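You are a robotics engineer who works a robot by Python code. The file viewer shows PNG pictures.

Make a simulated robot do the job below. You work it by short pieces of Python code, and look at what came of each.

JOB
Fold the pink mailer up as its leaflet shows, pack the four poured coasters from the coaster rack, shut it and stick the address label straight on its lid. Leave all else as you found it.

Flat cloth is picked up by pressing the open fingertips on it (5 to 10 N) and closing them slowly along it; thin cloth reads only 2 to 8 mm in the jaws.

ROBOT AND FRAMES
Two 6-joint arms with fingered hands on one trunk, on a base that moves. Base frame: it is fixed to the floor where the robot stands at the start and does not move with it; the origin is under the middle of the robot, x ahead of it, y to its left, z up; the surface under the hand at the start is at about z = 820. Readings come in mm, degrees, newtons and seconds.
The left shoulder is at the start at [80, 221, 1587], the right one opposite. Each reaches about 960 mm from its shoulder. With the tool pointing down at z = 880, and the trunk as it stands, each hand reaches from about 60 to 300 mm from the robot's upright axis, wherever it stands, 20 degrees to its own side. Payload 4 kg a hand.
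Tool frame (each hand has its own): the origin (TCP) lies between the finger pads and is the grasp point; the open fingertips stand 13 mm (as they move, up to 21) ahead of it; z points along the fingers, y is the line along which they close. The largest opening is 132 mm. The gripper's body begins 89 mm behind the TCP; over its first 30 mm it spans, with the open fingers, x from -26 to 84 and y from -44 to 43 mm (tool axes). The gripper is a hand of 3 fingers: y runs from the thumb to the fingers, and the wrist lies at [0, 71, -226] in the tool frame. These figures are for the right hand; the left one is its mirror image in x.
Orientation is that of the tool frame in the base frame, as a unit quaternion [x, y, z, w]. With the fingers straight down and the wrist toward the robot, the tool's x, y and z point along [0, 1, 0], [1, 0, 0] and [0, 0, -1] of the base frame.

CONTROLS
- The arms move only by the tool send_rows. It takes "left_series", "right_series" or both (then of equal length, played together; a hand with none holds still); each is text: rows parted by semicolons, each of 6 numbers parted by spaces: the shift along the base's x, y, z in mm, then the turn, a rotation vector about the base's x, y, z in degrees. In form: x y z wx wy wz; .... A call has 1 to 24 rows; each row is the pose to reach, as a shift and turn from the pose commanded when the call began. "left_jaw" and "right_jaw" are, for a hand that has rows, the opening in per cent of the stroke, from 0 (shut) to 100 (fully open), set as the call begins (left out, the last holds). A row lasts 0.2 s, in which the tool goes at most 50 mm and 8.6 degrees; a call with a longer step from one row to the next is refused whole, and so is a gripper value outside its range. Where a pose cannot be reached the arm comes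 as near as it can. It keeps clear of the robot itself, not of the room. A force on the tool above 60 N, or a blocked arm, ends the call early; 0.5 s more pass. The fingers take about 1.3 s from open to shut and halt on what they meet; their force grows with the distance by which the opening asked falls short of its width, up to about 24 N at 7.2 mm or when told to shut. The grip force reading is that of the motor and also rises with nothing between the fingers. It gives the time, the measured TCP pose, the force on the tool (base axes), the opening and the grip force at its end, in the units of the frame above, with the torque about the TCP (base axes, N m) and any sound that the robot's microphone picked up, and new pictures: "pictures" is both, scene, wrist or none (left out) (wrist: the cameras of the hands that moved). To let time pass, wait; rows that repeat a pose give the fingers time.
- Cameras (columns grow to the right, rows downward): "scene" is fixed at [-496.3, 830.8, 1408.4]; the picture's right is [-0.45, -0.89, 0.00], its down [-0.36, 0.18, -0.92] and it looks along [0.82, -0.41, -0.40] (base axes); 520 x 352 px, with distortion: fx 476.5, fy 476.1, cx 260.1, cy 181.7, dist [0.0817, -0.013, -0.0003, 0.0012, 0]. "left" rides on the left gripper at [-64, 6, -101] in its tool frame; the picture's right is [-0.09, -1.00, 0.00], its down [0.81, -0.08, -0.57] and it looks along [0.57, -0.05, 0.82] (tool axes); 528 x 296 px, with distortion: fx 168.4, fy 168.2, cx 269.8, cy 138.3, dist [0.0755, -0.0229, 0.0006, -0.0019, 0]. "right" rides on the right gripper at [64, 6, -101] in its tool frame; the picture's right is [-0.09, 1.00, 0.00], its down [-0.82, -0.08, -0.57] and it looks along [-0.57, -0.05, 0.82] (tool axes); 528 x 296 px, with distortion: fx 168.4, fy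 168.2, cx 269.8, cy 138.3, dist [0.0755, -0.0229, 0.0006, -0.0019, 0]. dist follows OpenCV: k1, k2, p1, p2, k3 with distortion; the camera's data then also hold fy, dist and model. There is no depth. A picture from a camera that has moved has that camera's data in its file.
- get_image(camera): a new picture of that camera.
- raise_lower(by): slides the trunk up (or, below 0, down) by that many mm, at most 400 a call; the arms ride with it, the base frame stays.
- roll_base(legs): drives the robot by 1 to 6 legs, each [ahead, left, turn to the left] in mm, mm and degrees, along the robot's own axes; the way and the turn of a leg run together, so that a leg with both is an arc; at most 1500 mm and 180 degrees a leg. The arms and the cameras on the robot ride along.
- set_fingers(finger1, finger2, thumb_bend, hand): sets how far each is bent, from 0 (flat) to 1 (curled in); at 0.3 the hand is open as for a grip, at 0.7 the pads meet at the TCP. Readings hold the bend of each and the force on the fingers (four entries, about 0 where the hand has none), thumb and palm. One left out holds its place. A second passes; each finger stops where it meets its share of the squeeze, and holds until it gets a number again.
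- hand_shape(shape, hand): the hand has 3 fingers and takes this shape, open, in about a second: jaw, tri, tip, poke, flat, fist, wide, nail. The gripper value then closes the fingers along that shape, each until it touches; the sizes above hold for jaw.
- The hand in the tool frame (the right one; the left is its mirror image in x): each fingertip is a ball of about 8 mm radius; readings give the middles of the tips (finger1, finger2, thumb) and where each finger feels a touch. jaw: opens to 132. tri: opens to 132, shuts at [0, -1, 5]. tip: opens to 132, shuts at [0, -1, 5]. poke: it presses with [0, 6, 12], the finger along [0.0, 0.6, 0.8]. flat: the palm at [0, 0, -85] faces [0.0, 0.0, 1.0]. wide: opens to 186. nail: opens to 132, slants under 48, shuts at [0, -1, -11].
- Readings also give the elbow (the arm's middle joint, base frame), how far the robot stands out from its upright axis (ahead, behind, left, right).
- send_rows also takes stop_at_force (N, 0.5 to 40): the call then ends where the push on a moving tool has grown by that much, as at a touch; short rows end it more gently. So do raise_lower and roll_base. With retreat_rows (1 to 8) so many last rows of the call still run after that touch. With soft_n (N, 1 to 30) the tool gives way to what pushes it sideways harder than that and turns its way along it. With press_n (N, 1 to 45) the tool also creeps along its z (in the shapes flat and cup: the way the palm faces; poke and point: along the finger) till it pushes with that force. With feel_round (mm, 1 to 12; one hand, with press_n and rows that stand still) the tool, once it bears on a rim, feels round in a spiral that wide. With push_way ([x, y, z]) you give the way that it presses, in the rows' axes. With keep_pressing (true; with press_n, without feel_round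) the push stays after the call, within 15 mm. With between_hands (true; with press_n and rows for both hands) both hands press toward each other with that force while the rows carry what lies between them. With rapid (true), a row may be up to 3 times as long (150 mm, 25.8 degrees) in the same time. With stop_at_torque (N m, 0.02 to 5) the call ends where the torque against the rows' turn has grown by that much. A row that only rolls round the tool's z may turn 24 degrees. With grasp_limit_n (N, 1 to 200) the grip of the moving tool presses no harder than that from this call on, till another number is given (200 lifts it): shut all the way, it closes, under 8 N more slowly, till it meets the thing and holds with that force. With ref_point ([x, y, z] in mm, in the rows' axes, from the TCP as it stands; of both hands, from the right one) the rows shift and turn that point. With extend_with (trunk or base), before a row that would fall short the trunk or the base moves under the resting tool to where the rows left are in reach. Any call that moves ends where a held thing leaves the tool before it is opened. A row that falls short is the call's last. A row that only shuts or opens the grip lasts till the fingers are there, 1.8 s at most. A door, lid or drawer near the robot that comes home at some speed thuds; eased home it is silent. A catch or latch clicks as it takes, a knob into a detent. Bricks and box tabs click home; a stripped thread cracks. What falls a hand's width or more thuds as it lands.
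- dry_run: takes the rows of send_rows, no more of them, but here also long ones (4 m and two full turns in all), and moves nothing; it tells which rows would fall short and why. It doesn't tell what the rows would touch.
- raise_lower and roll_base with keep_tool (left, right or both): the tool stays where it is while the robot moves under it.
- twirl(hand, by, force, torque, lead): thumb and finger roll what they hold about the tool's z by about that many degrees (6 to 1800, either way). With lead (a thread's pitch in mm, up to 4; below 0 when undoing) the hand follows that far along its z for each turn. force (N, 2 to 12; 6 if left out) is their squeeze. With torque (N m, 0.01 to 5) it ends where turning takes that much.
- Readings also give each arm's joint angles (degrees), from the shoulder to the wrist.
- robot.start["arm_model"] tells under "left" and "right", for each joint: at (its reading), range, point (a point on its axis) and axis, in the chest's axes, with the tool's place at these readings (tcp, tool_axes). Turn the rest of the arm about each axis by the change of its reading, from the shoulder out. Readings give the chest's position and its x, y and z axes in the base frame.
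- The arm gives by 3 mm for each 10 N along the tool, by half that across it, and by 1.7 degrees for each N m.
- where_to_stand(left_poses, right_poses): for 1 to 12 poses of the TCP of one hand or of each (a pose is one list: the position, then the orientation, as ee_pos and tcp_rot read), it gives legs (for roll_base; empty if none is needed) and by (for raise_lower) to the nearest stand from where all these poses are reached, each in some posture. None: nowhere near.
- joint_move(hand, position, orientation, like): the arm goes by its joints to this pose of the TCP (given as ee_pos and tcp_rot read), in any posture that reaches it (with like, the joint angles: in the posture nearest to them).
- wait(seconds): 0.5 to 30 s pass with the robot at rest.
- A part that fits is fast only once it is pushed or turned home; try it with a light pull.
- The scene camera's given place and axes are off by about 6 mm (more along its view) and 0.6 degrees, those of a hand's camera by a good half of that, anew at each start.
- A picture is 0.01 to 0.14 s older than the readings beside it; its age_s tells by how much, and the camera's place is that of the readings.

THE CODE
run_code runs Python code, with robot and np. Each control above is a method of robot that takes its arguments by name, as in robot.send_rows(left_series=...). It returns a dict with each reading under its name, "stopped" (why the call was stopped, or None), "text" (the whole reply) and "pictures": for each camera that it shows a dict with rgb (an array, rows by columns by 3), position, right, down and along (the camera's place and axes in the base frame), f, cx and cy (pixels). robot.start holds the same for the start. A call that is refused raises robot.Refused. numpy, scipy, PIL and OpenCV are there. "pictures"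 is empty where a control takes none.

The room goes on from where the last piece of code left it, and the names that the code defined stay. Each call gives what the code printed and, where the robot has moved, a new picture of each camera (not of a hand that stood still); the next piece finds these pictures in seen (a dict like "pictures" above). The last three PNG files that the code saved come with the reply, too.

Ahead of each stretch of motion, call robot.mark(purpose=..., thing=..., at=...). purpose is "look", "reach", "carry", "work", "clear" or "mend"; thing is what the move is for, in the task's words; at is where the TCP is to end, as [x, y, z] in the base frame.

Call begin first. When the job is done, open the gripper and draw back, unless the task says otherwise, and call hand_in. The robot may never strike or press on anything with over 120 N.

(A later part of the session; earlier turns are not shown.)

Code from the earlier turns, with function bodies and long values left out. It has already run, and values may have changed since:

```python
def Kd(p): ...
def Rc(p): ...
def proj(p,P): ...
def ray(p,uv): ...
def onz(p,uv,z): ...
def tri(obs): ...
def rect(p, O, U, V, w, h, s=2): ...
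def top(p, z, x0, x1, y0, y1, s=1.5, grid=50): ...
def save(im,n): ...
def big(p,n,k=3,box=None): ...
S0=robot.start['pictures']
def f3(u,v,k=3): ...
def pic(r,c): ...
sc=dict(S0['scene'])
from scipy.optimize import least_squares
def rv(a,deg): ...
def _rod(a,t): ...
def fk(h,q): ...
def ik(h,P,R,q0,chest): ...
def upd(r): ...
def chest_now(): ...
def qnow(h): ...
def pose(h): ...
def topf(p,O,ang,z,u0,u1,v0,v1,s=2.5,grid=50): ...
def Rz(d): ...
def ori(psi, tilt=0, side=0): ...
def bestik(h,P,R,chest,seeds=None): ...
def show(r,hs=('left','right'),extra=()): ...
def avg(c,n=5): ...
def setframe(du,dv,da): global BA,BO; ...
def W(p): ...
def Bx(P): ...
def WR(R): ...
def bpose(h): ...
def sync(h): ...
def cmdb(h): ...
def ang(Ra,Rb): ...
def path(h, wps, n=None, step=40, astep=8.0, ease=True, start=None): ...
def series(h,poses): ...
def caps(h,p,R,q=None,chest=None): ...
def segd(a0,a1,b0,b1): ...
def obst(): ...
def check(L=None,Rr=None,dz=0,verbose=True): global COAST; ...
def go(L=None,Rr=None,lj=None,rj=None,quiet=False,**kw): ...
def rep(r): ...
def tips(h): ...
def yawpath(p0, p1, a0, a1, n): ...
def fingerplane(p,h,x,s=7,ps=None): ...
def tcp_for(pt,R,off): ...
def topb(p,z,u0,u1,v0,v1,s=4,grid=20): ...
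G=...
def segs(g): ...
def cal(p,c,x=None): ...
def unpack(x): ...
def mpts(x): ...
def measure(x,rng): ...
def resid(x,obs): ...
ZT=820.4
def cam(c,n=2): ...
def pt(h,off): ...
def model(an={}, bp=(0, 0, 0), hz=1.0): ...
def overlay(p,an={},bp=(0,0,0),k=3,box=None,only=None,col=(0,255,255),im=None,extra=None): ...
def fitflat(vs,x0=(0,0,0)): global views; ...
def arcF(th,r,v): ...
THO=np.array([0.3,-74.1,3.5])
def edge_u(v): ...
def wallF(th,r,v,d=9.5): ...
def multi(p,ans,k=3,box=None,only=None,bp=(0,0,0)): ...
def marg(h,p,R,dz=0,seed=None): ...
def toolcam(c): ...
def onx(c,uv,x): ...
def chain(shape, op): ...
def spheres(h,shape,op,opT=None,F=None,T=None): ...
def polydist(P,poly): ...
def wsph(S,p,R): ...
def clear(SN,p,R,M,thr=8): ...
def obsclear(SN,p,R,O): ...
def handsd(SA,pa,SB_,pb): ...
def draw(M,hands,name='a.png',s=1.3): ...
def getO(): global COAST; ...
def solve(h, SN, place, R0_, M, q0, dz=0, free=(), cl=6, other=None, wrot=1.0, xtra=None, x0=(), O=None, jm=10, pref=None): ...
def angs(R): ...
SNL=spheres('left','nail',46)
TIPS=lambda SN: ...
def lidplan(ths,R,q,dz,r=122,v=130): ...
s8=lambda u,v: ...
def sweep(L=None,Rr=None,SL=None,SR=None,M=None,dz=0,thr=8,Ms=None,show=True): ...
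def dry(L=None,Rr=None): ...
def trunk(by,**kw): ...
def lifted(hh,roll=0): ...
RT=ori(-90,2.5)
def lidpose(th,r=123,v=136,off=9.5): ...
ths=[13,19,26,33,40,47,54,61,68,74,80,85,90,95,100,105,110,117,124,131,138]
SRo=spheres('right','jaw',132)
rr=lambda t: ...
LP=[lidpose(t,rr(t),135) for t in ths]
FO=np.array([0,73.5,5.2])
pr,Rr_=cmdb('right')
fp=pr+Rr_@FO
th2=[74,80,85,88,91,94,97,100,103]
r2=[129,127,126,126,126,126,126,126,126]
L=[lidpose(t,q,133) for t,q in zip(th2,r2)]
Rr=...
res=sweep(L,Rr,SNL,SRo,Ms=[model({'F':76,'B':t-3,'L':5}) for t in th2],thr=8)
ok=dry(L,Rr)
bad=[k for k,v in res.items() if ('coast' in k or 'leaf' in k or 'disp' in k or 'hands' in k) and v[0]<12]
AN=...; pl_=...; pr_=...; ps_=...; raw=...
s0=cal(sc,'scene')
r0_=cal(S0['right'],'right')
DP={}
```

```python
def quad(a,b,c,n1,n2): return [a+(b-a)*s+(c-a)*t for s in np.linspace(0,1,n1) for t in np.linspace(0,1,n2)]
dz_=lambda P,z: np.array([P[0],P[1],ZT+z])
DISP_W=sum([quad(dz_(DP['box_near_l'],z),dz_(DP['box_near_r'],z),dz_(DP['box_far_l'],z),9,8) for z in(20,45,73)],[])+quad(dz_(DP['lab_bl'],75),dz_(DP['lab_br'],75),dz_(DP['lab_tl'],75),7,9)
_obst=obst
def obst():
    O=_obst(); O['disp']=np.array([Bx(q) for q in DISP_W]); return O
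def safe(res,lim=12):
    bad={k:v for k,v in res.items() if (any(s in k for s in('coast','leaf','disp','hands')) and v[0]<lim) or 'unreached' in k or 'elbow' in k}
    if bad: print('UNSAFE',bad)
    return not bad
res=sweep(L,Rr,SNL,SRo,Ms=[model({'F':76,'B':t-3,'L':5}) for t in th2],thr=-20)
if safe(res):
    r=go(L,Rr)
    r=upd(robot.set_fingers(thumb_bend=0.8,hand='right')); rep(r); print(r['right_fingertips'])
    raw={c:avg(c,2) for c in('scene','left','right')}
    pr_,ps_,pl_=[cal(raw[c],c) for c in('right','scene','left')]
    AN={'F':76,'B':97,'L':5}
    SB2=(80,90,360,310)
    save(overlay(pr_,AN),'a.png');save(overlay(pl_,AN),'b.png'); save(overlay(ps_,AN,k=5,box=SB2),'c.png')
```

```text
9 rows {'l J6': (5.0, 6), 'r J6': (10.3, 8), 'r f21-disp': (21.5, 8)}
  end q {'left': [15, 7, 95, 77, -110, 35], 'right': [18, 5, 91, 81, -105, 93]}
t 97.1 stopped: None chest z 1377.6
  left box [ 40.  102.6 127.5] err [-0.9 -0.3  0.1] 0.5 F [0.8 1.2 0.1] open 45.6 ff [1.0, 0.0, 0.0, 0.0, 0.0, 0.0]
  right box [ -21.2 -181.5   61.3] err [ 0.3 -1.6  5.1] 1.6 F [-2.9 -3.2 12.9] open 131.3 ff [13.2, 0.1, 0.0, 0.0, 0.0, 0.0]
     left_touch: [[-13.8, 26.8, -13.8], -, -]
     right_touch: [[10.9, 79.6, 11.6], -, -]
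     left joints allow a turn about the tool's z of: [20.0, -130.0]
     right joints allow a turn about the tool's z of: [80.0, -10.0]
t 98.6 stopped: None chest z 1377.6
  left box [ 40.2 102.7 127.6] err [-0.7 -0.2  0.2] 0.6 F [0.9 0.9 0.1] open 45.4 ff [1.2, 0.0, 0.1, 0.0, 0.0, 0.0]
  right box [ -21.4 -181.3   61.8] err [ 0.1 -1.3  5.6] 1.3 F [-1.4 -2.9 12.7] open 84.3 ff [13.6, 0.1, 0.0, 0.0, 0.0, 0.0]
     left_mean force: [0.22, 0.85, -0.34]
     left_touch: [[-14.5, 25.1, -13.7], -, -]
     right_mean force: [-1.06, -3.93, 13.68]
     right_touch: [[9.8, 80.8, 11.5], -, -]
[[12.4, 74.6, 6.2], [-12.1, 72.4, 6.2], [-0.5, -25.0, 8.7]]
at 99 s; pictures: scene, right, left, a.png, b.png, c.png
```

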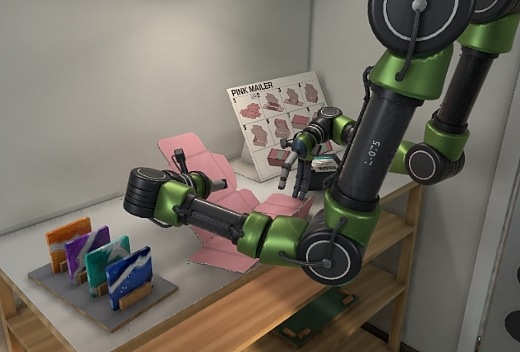

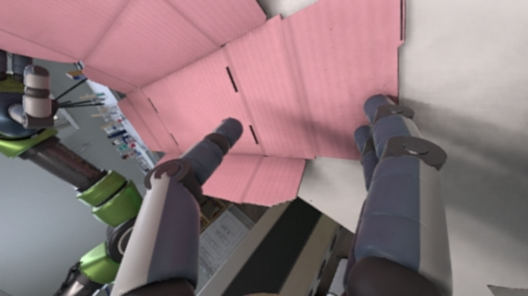

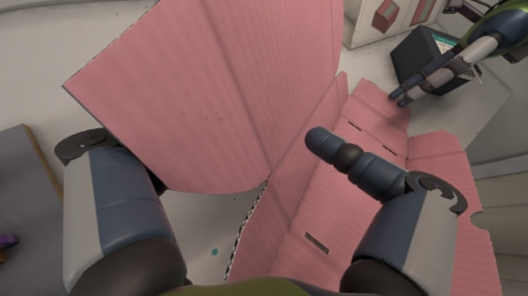

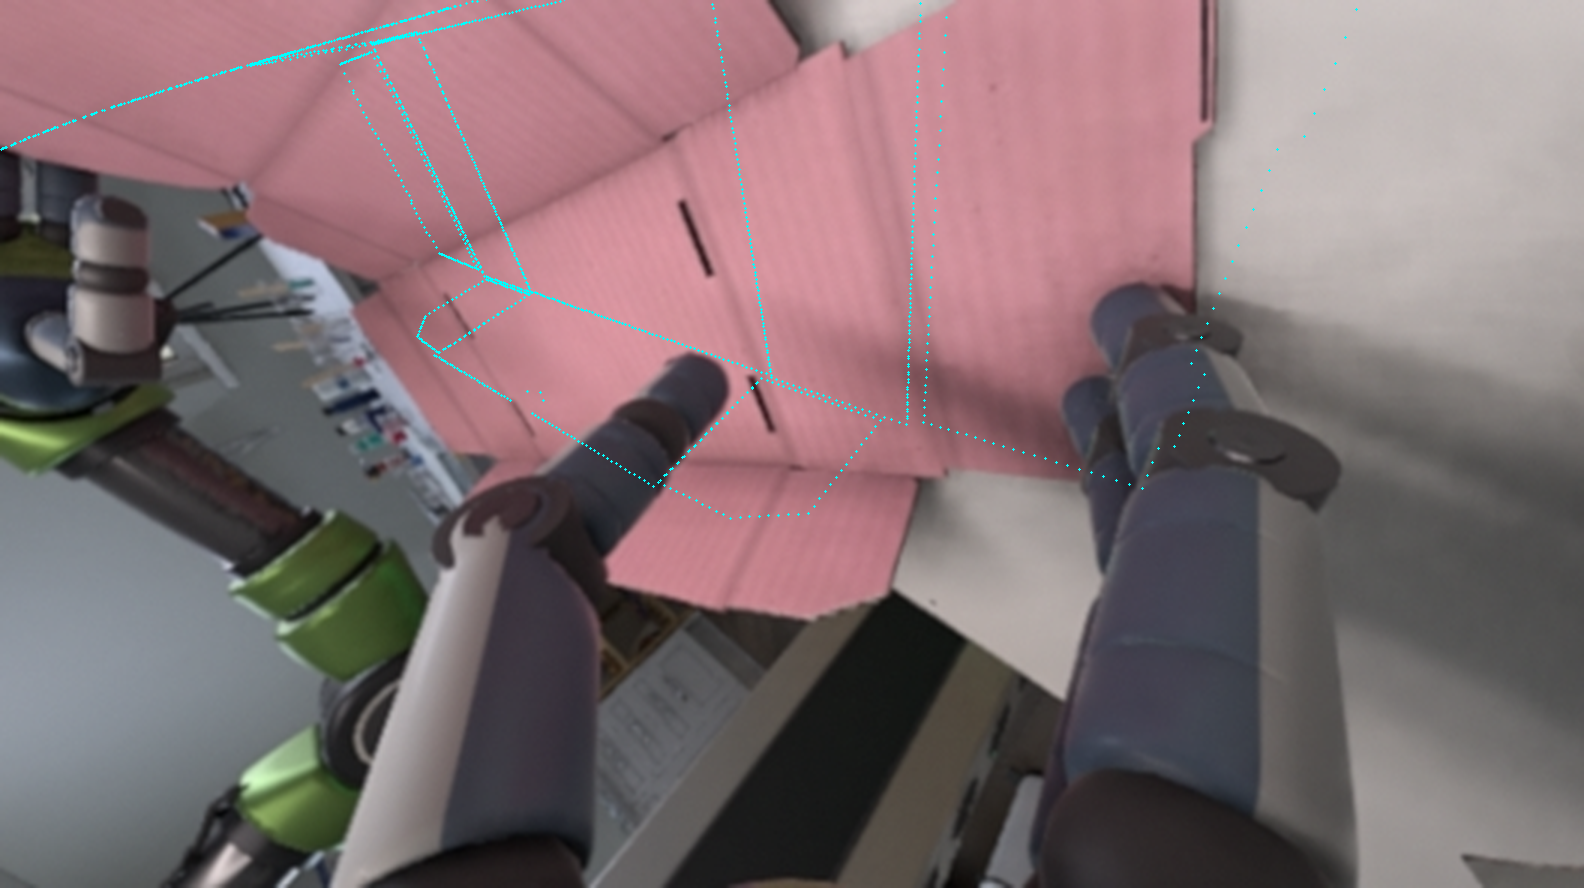

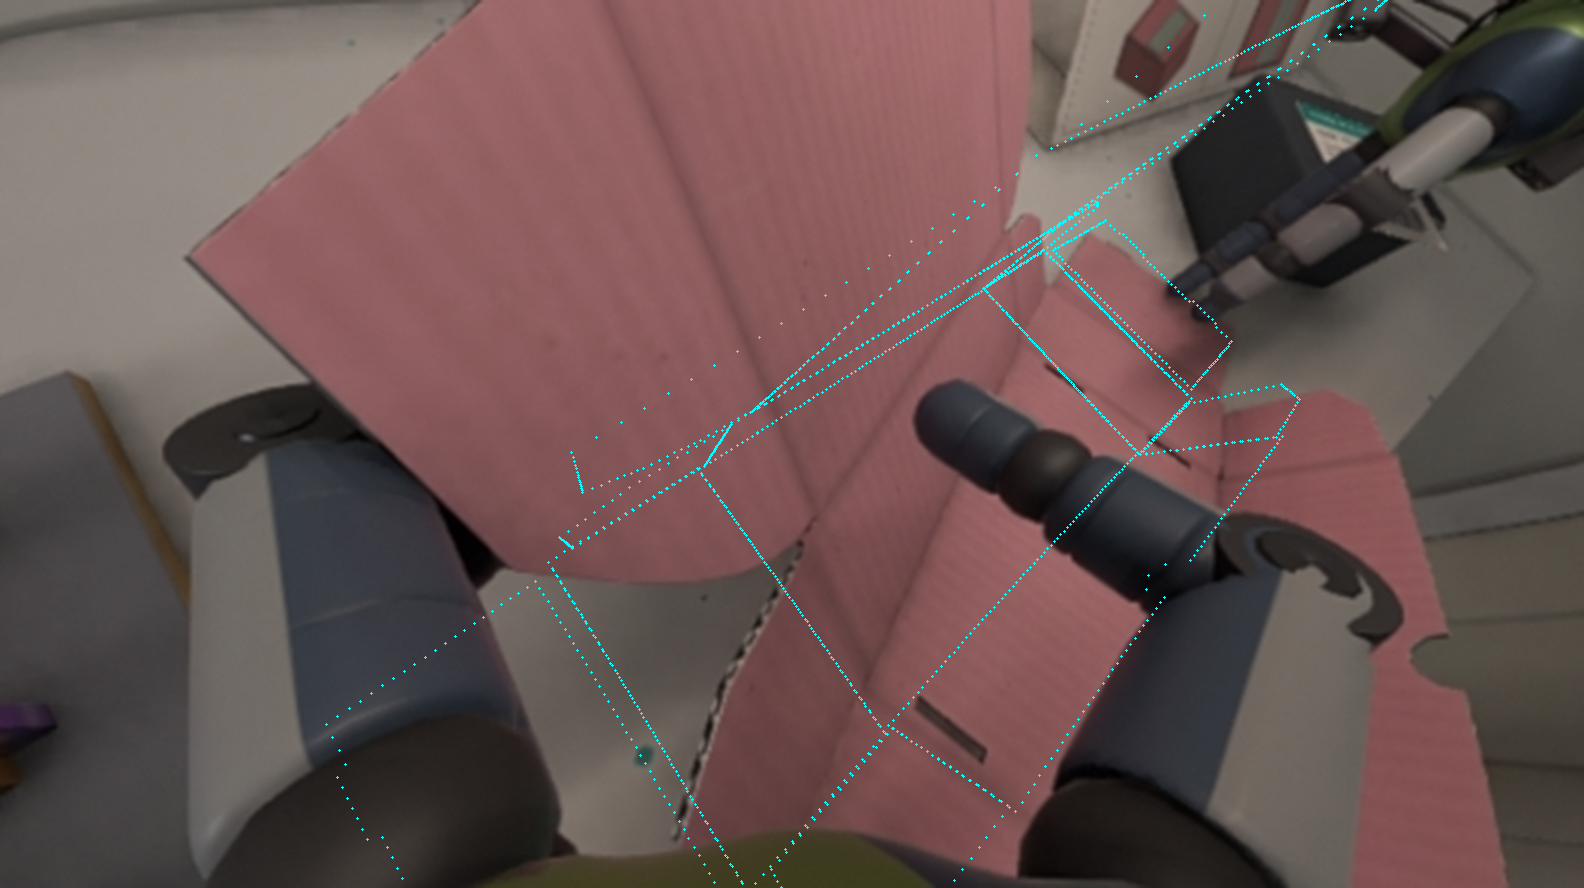

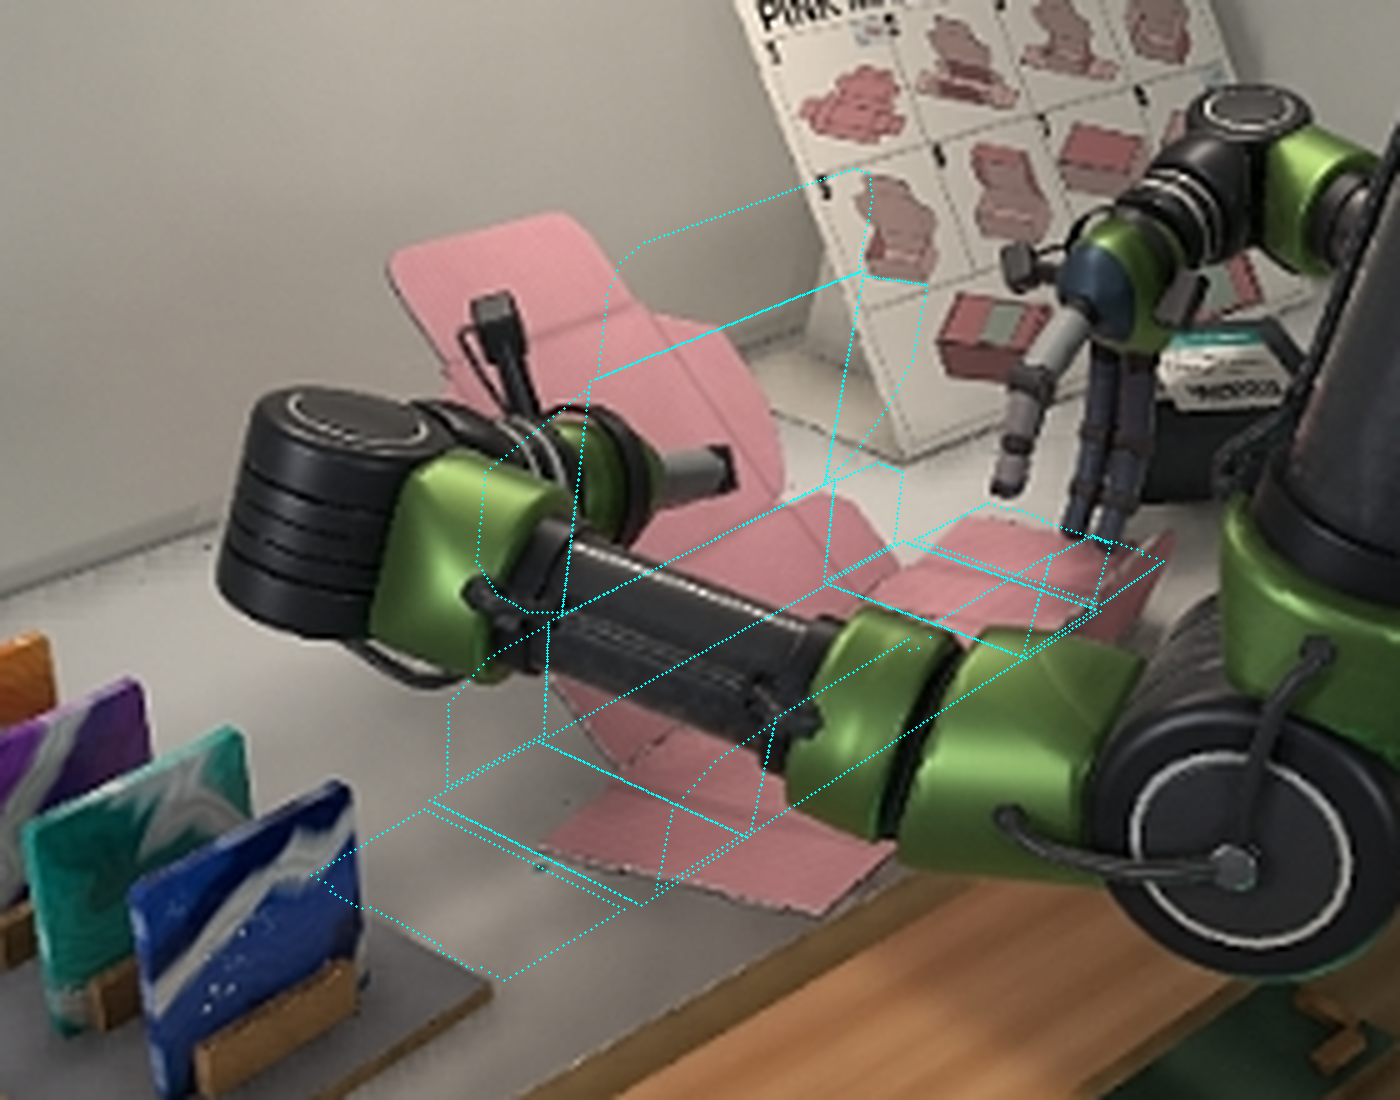

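```python
def frames(an,bp,hz=1.3):
    g=G; a=lambda k: an.get(k,0.)
    def H(T,p,ax,deg):
        R=_rod(np.array(ax,float),np.radians(deg)); M=np.eye(4); M[:3,:3]=R; p=np.array([p[0],p[1],hz]); M[:3,3]=p-R@p; return T@M
    T0=np.eye(4); T0[:3,:3]=Rz(bp[2])@(rv([1,0,0],bp[4])@rv([0,1,0],bp[5]) if len(bp)>3 else np.eye(3)); T0[:2,3]=bp[:2]
    if len(bp)>3: T0[2,3]=bp[3]
    b=g['b']; k=b+g['Hb']; T={'base':T0}
    T['F']=H(T0,(-b,0),[0,1,0],a('F')); T['B']=H(T0,(b,0),[0,-1,0],a('B')); T['L']=H(T['B'],(k,0),[0,-1,0],a('L')); T['T']=H(T['L'],(g['lid'],0),[0,-1,0],a('T'))
    for s,n in((1,'l'),(-1,'r')):
        for m in 'FB': T['E'+m+n]=H(T[m],(0,s*g['e']),[s,0,0],a('E'+m+n))
        T['W'+n]=H(T['L'],(0,s*g['w']),[s,0,0],a('W'+n)); T['S'+n]=H(T0,(0,s*g['a']),[s,0,0],a('S'+n))
        T['P'+n]=H(T['S'+n],(0,s*g['s1']),[s,0,0],a('I'+n)/2); T['I'+n]=H(T['P'+n],(0,s*g['s2']),[s,0,0],a('I'+n)/2)
    return T
def fitpts(obs,an0,bp0,free,flat=False,prior=30):
    nb=3 if flat else 6; bp0=np.r_[bp0,0,0,0][:nb]
    def res(x):
        an=dict(an0); an.update(zip(free,x[nb:])); T=frames(an,x[:nb]); r=[]
        for p,uv,pn,u,v in obs:
            X=T[pn]@[u,v,1.3,1]; r.append(proj(p,W(X[:3]))-uv)
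        return np.r_[np.ravel(r),(x[nb:]-[an0.get(k,0) for k in free])/prior]
    s=least_squares(res,np.r_[bp0,[an0.get(k,0) for k in free]],loss='soft_l1',f_scale=1.5)
    an=dict(an0); an.update({k:round(float(v),1) for k,v in zip(free,s.x[nb:])})
    print('bp',np.round(s.x[:nb],1),an,'err',np.round(np.linalg.norm(s.fun[:2*len(obs)].reshape(-1,2),axis=1),1)); return an,s.x[:nb]
s5=lambda u,v: f3(u,v,5)+[80,90]
obs=[(pr_,f3(681,200),'base',48.5,-102),(pr_,f3(711,275),'base',21.5,-102),(pr_,f3(752,377),'base',-21.5,-102),(pr_,f3(773,432),'base',-48.5,-102),(pr_,f3(838,43),'Sr',67.5,-176.3),(pr_,f3(945,475),'Sr',-67.5,-176.3),
(pr_,f3(723,608),'F',-134.8,-105.1),(pr_,f3(447,296),'base',48.5,102),(pr_,f3(1213,128),'Ir',24,-252),
(pl_,f3(187,258),'Wl',237,156.3),(pl_,f3(810,522),'L',134,97),(pl_,f3(867,688),'base',66.6,106),(pl_,f3(918,703),'base',48.5,102),(pl_,f3(985,757),'base',21.5,102),(pl_,f3(1412,658),'F',-124,0),
(ps_,s5(820,915),'Il',-61,249),(ps_,s5(537,848),'Il',61,249),(ps_,s5(634,300),'L',263,-93),(ps_,s5(440,368),'L',263,93)]
AN,bp=fitpts(obs,{'F':76,'B':60},(-60,-8,16),['F','B','L','Wl','Sr','Sl'])
save(overlay(pr_,AN,bp),'a.png');save(overlay(pl_,AN,bp),'b.png'); save(overlay(ps_,AN,bp,k=5,box=SB2),'c.png')
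print(np.round(tips('left')),np.round(tips('right')))
```

```text
bp [-70.1  -6.   16.9  28.4   9.7  -0.3] {'F': 72.1, 'B': 42.7, 'L': 5.7, 'Wl': 5.8, 'Sr': 1.8, 'Sl': 0.1} err [1.1 0.5 0.2 0.4 1.6 0.6 1.2 0.6 2.  0.1 0.3 2.6 0.4 0.4 0.8 0.8 0.3 1.6
 1.8]
[[ 60. 130. 137.]
 [ 48. 135. 118.]
 [ 12.  87. 139.]] [[  -9. -236.   10.]
 [ -33. -234.   12.]
 [ -22. -156.   71.]]
at 99 s; pictures: a.png, b.png, c.png
```

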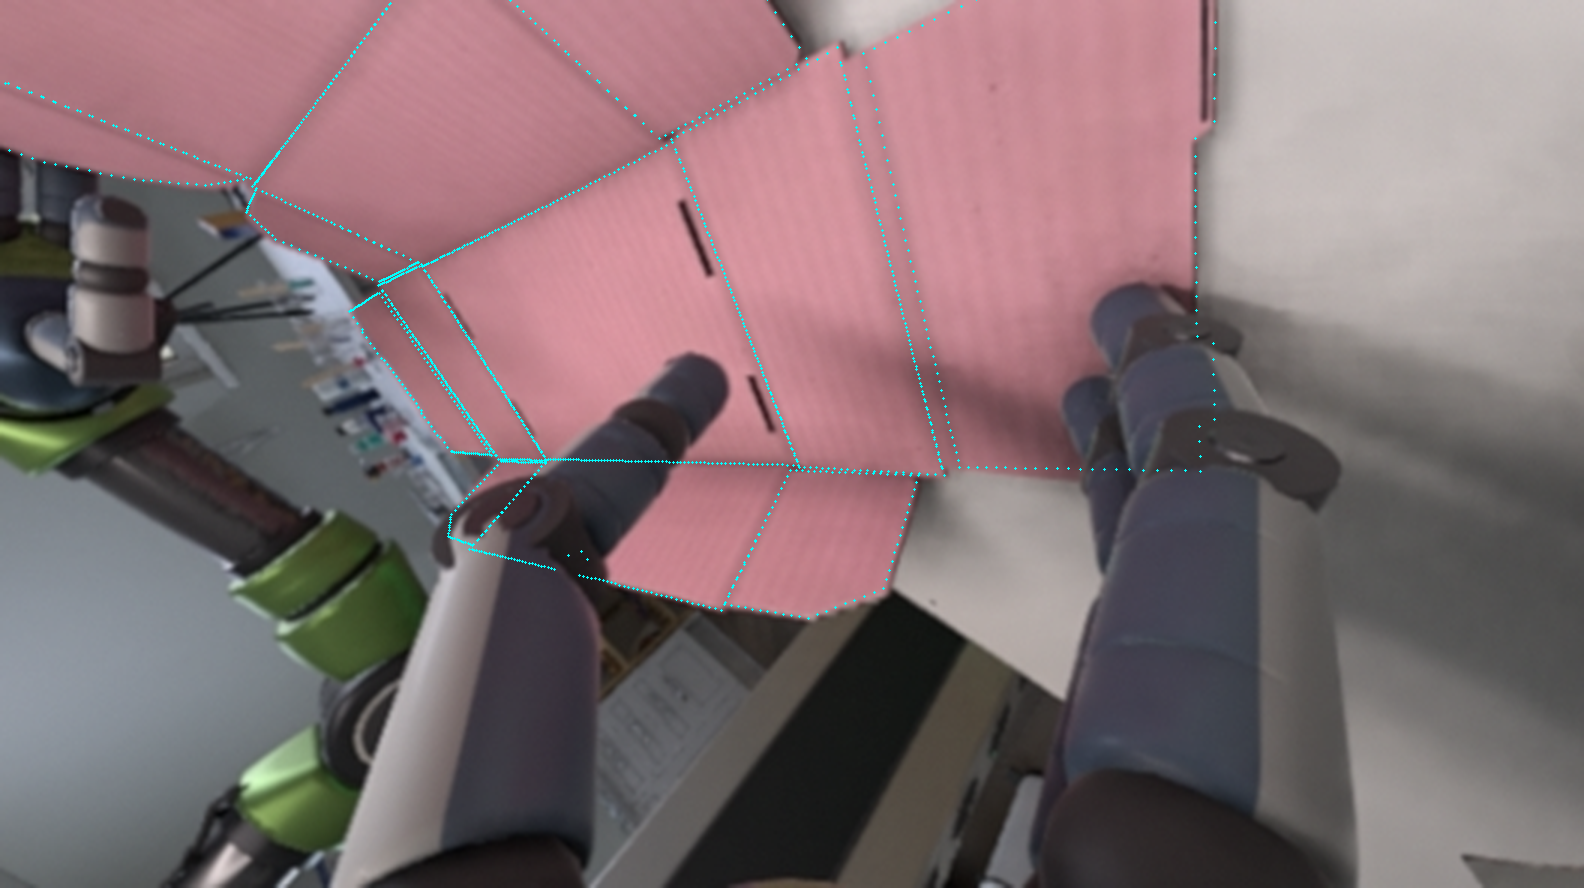

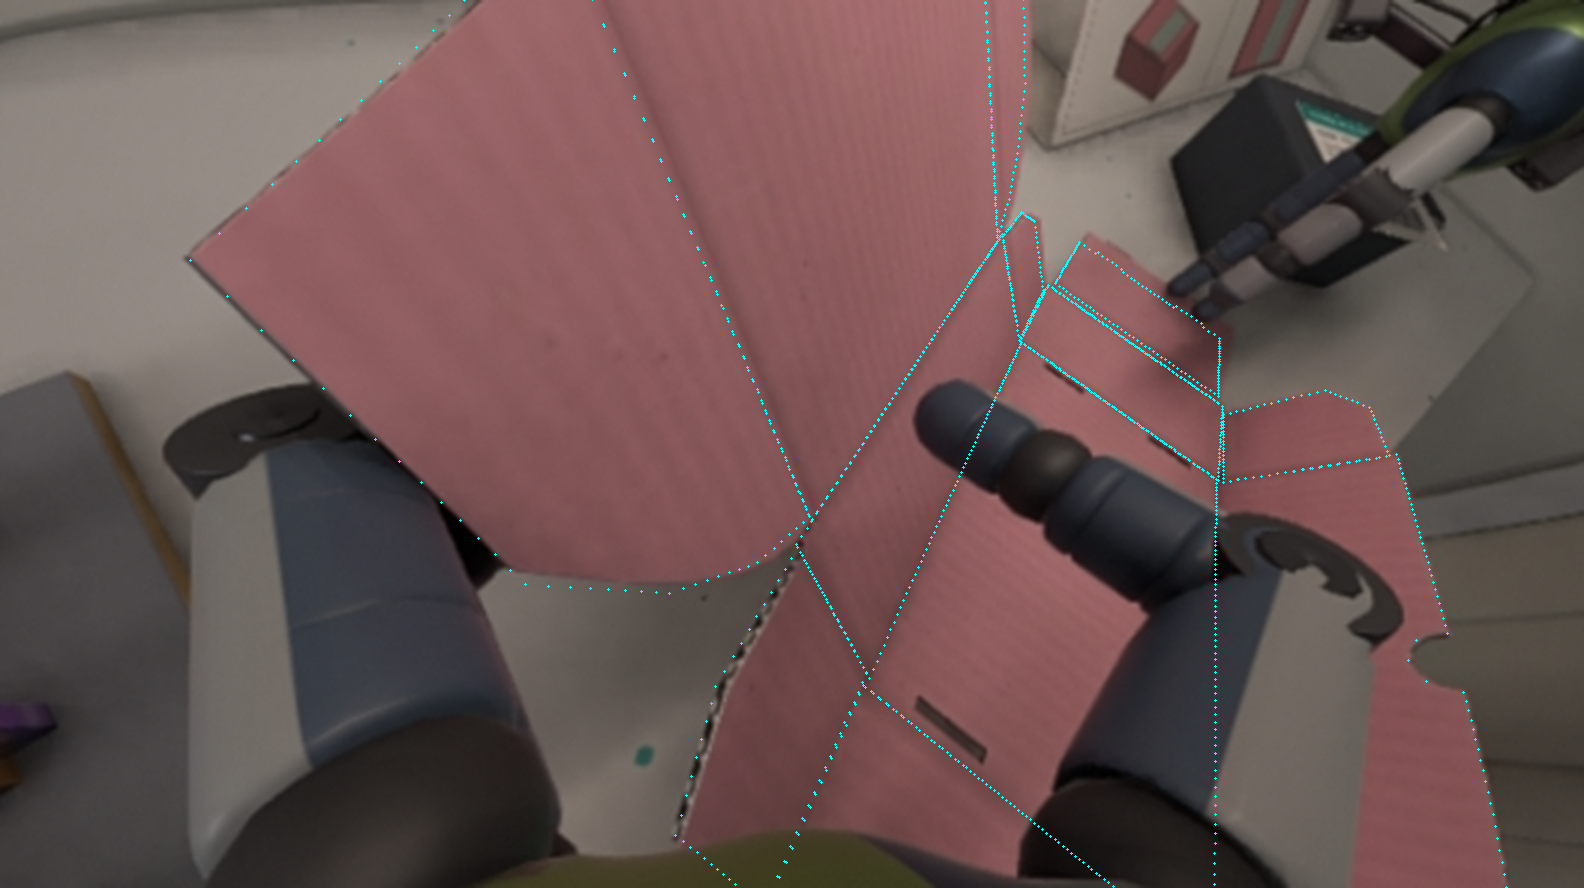

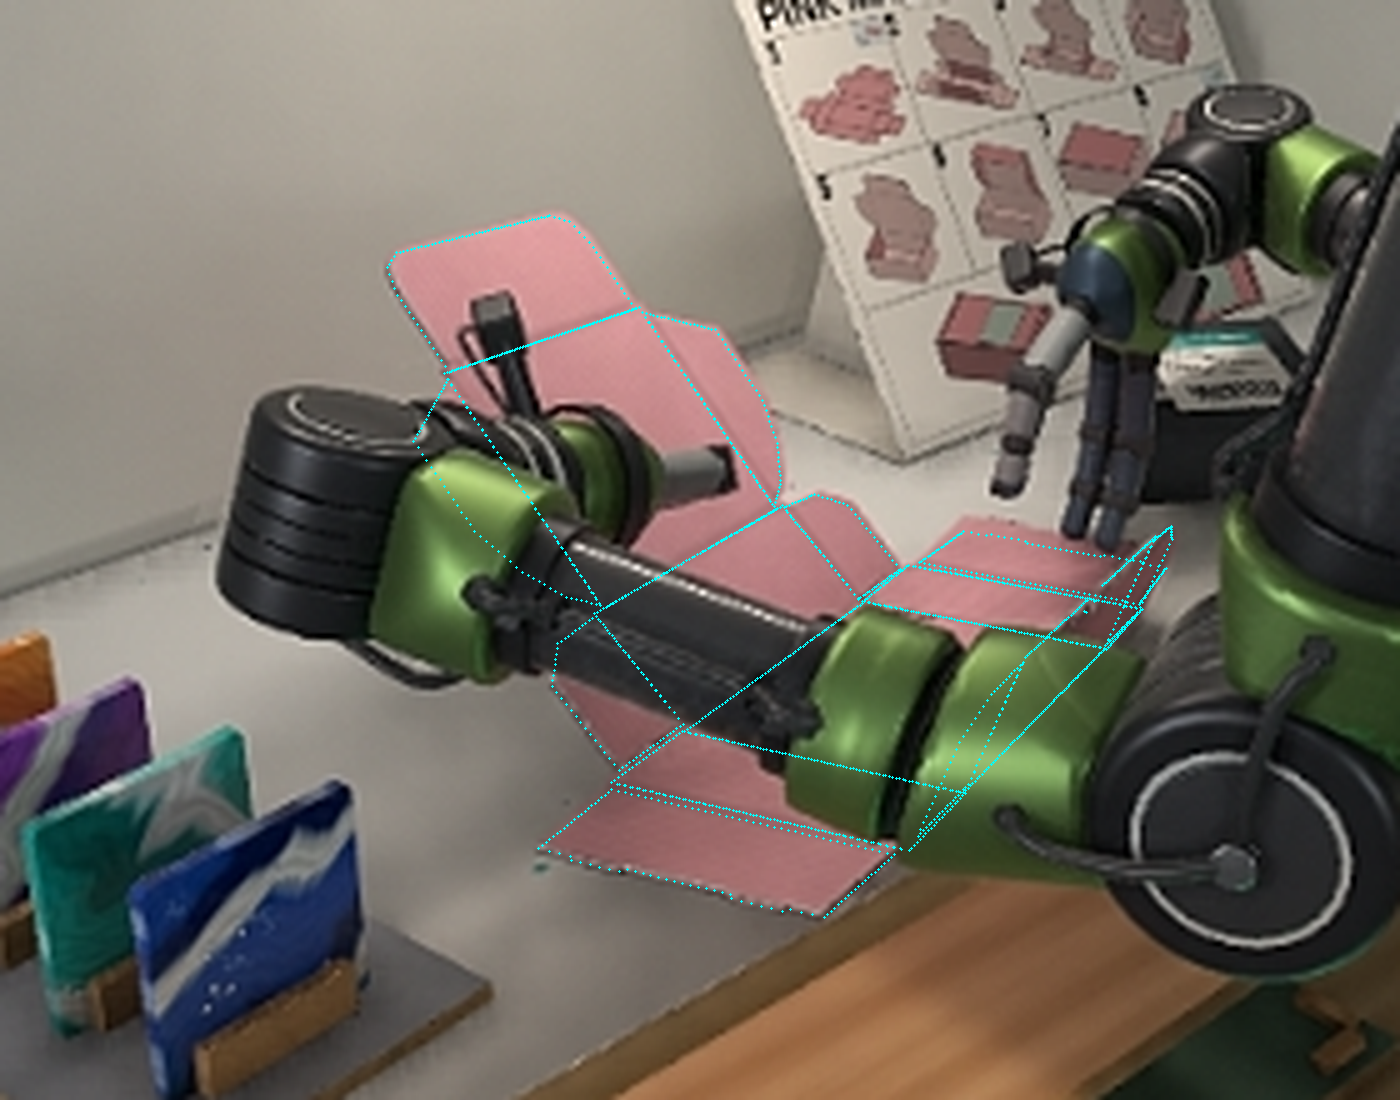

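```python
robot.mark(purpose='mend',thing='pink mailer, swinging it back',at=list(W([150,105,90])))
p,R=cmdb('left')
r=go([(p+R[:,1]*4,R),(p+R[:,1]*8,R)],lj=0,grasp_limit_n=4); print(r['left_fingertips'])
pl_=cam('left'); ps_=cam('scene'); pr_=cam('right')
save(overlay(pr_,AN,bp),'a.png');save(overlay(pl_,AN,bp),'b.png'); save(overlay(ps_,AN,bp,k=5,box=SB2),'c.png')
```

```text
t 99.6 stopped: None chest z 1377.6
  left box [ 45.  107.9 128.2] err [-1.1 -0.9  2.1] 0.6 F [ 0.3  0.1 -0.2] open 28.1 ff [0.0, 0.8, 0.0, 0.0, 0.1, 0.0]
  right box [ -21.4 -181.4   61.5] err [ 0.1 -1.5  5.3] 1.1 F [-1.4 -3.4 12.9] open 54.6 ff [11.0, 2.2, 0.0, 0.0, 0.1, 0.0]
     left_touch: [-, [8.8, 14.8, -14.6], -]
     right_touch: [[10.7, 79.4, 10.9], [-11.9, 78.7, 12.7], -]
     left joints allow a turn about the tool's z of: [20.0, -130.0]
[[-12.2, 32.0, -10.7], [12.0, 19.4, -9.8], [0.2, -18.5, -11.8]]
at 100 s; pictures: scene, right, left, a.png, b.png, c.png
```

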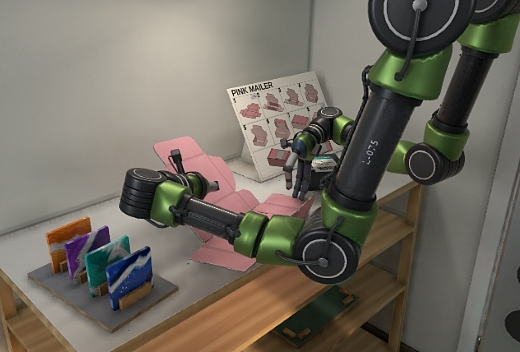

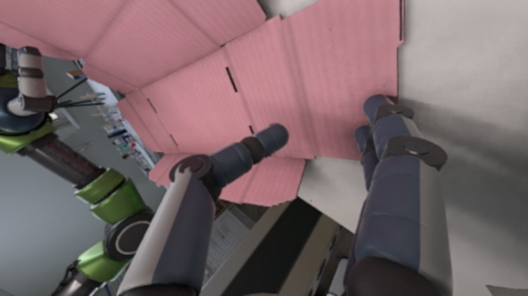

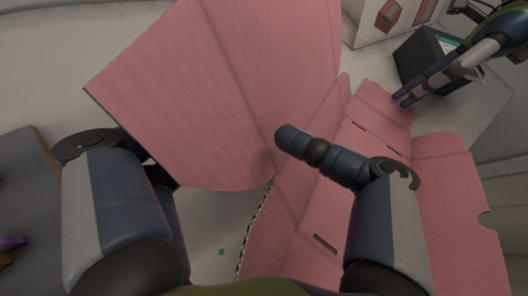

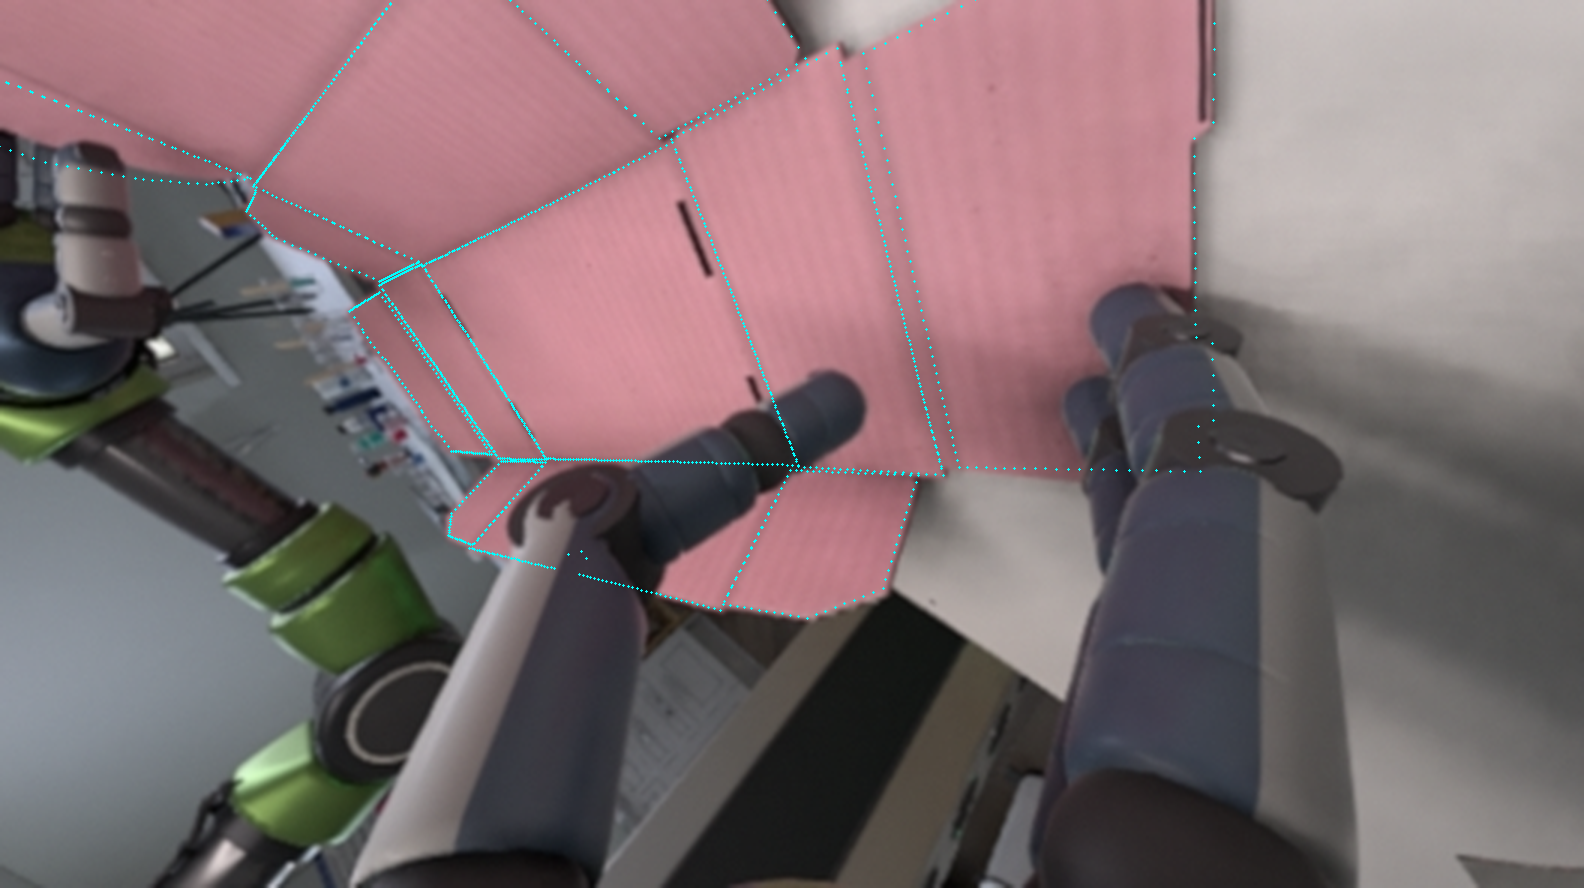

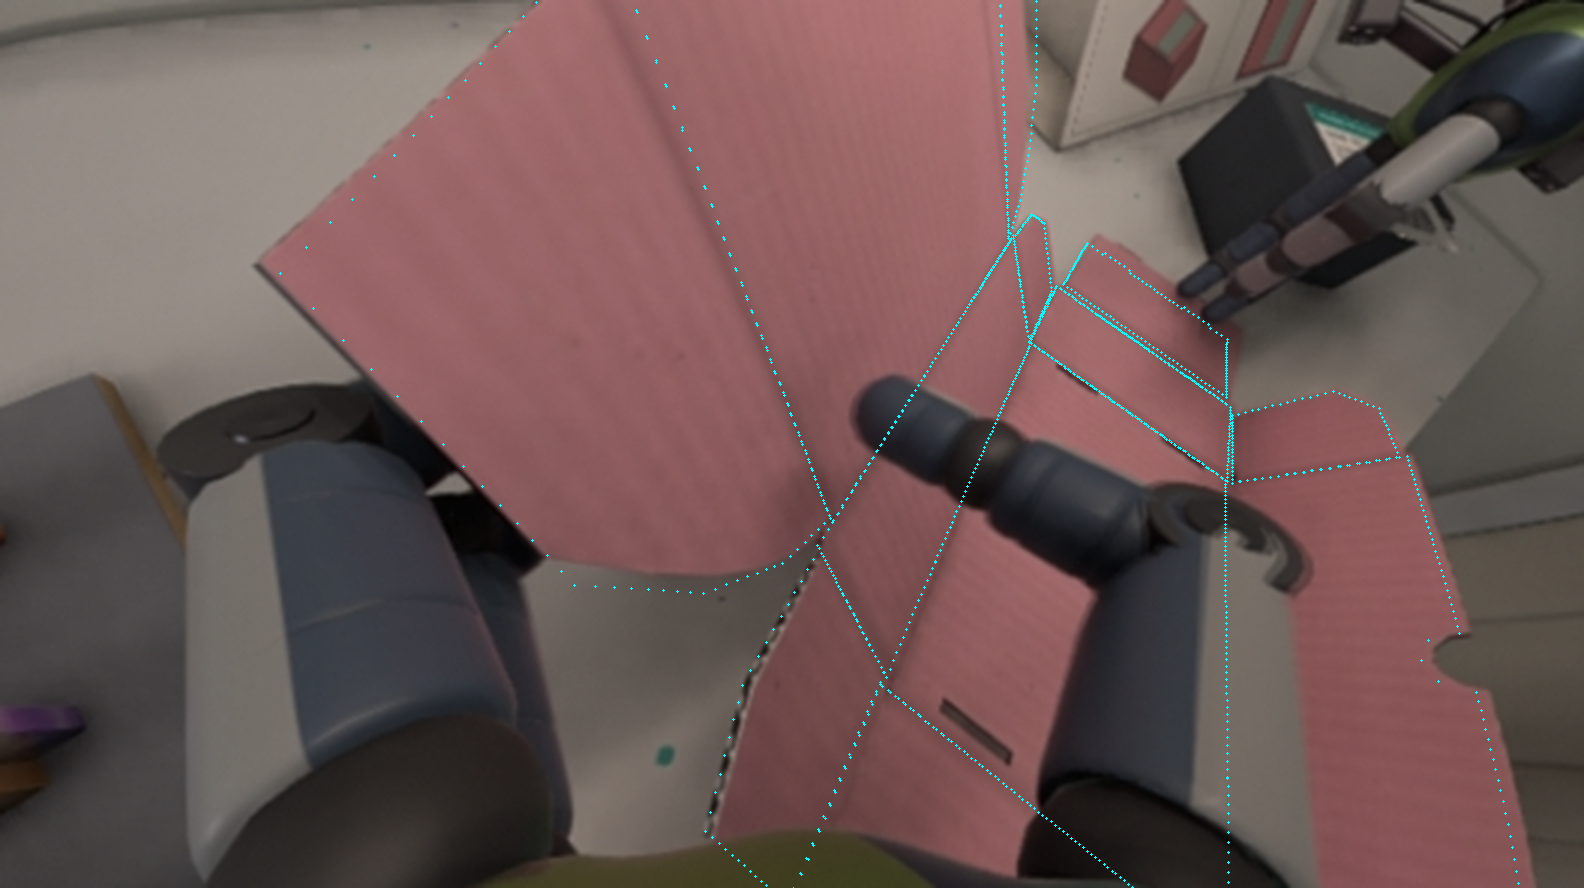

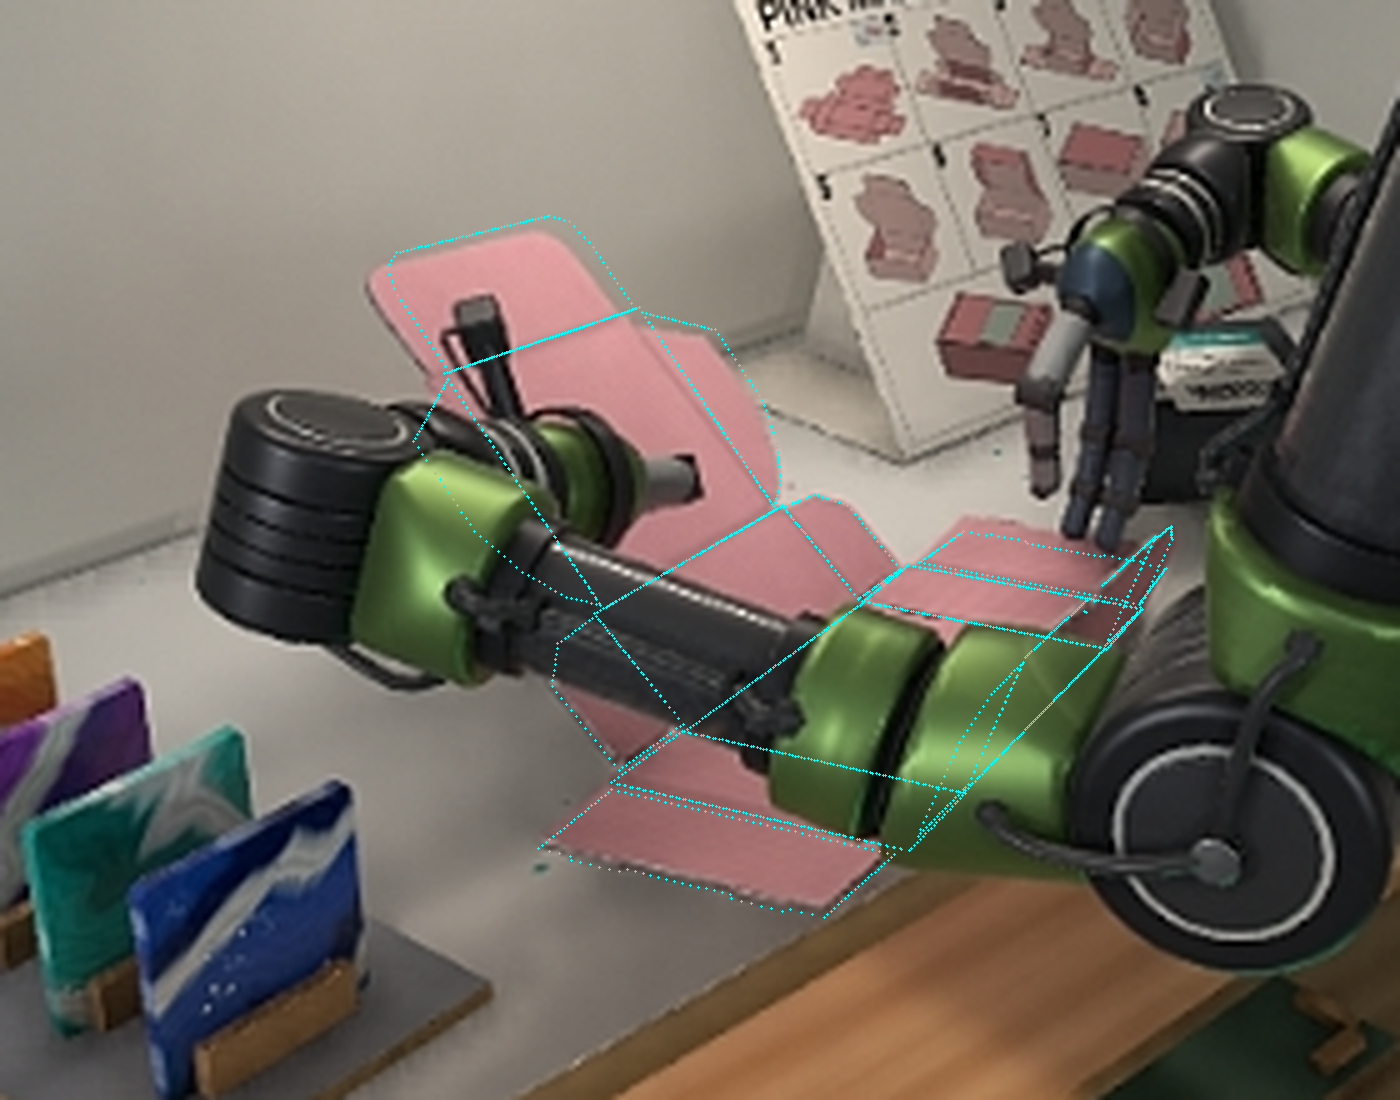

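```python
r=upd(robot.wait(seconds=1.0)); rep(r); print(r['left_fingertips'],r['right_fingertips'],r['right_bend'])
pl_=cam('left'); save(overlay(pl_,AN,bp),'b.png')
```

```text
t 103.2 stopped: None chest z 1377.6
  left box [ 44.8 107.8 128.2] err [-1.4 -1.   2.1] 0.6 F [0.7 0.6 0.7] open 8.2 ff [0.6, 1.0, 0.0, 0.0, 0.6, 0.0]
  right box [ -21.5 -181.4   61.8] err [ 0.1 -1.4  5.6] 1.3 F [-1.7 -2.6 12.5] open 54.2 ff [13.0, 0.0, 0.0, 0.0, 0.1, 0.0]
     left_mean force: [0.5, 1.59, -0.26]
     left_touch: [[-14.4, 20.2, -13.4], [8.2, 8.7, -14.1], [4.7, 1.2, -3.4]]
     right_mean force: [-0.69, -3.85, 13.09]
     right_touch: [[10.4, 80.7, 12.3], -, -]
[[-12.0, 25.9, -10.9], [11.8, 14.9, -11.0], [0.4, -2.0, -13.1]] [[12.3, 73.1, 5.7], [-12.1, 72.4, 6.2], [-0.1, 6.2, -4.1]] [0.3, 0.31, 0.8]
at 103 s; pictures: scene, left, b.png
```

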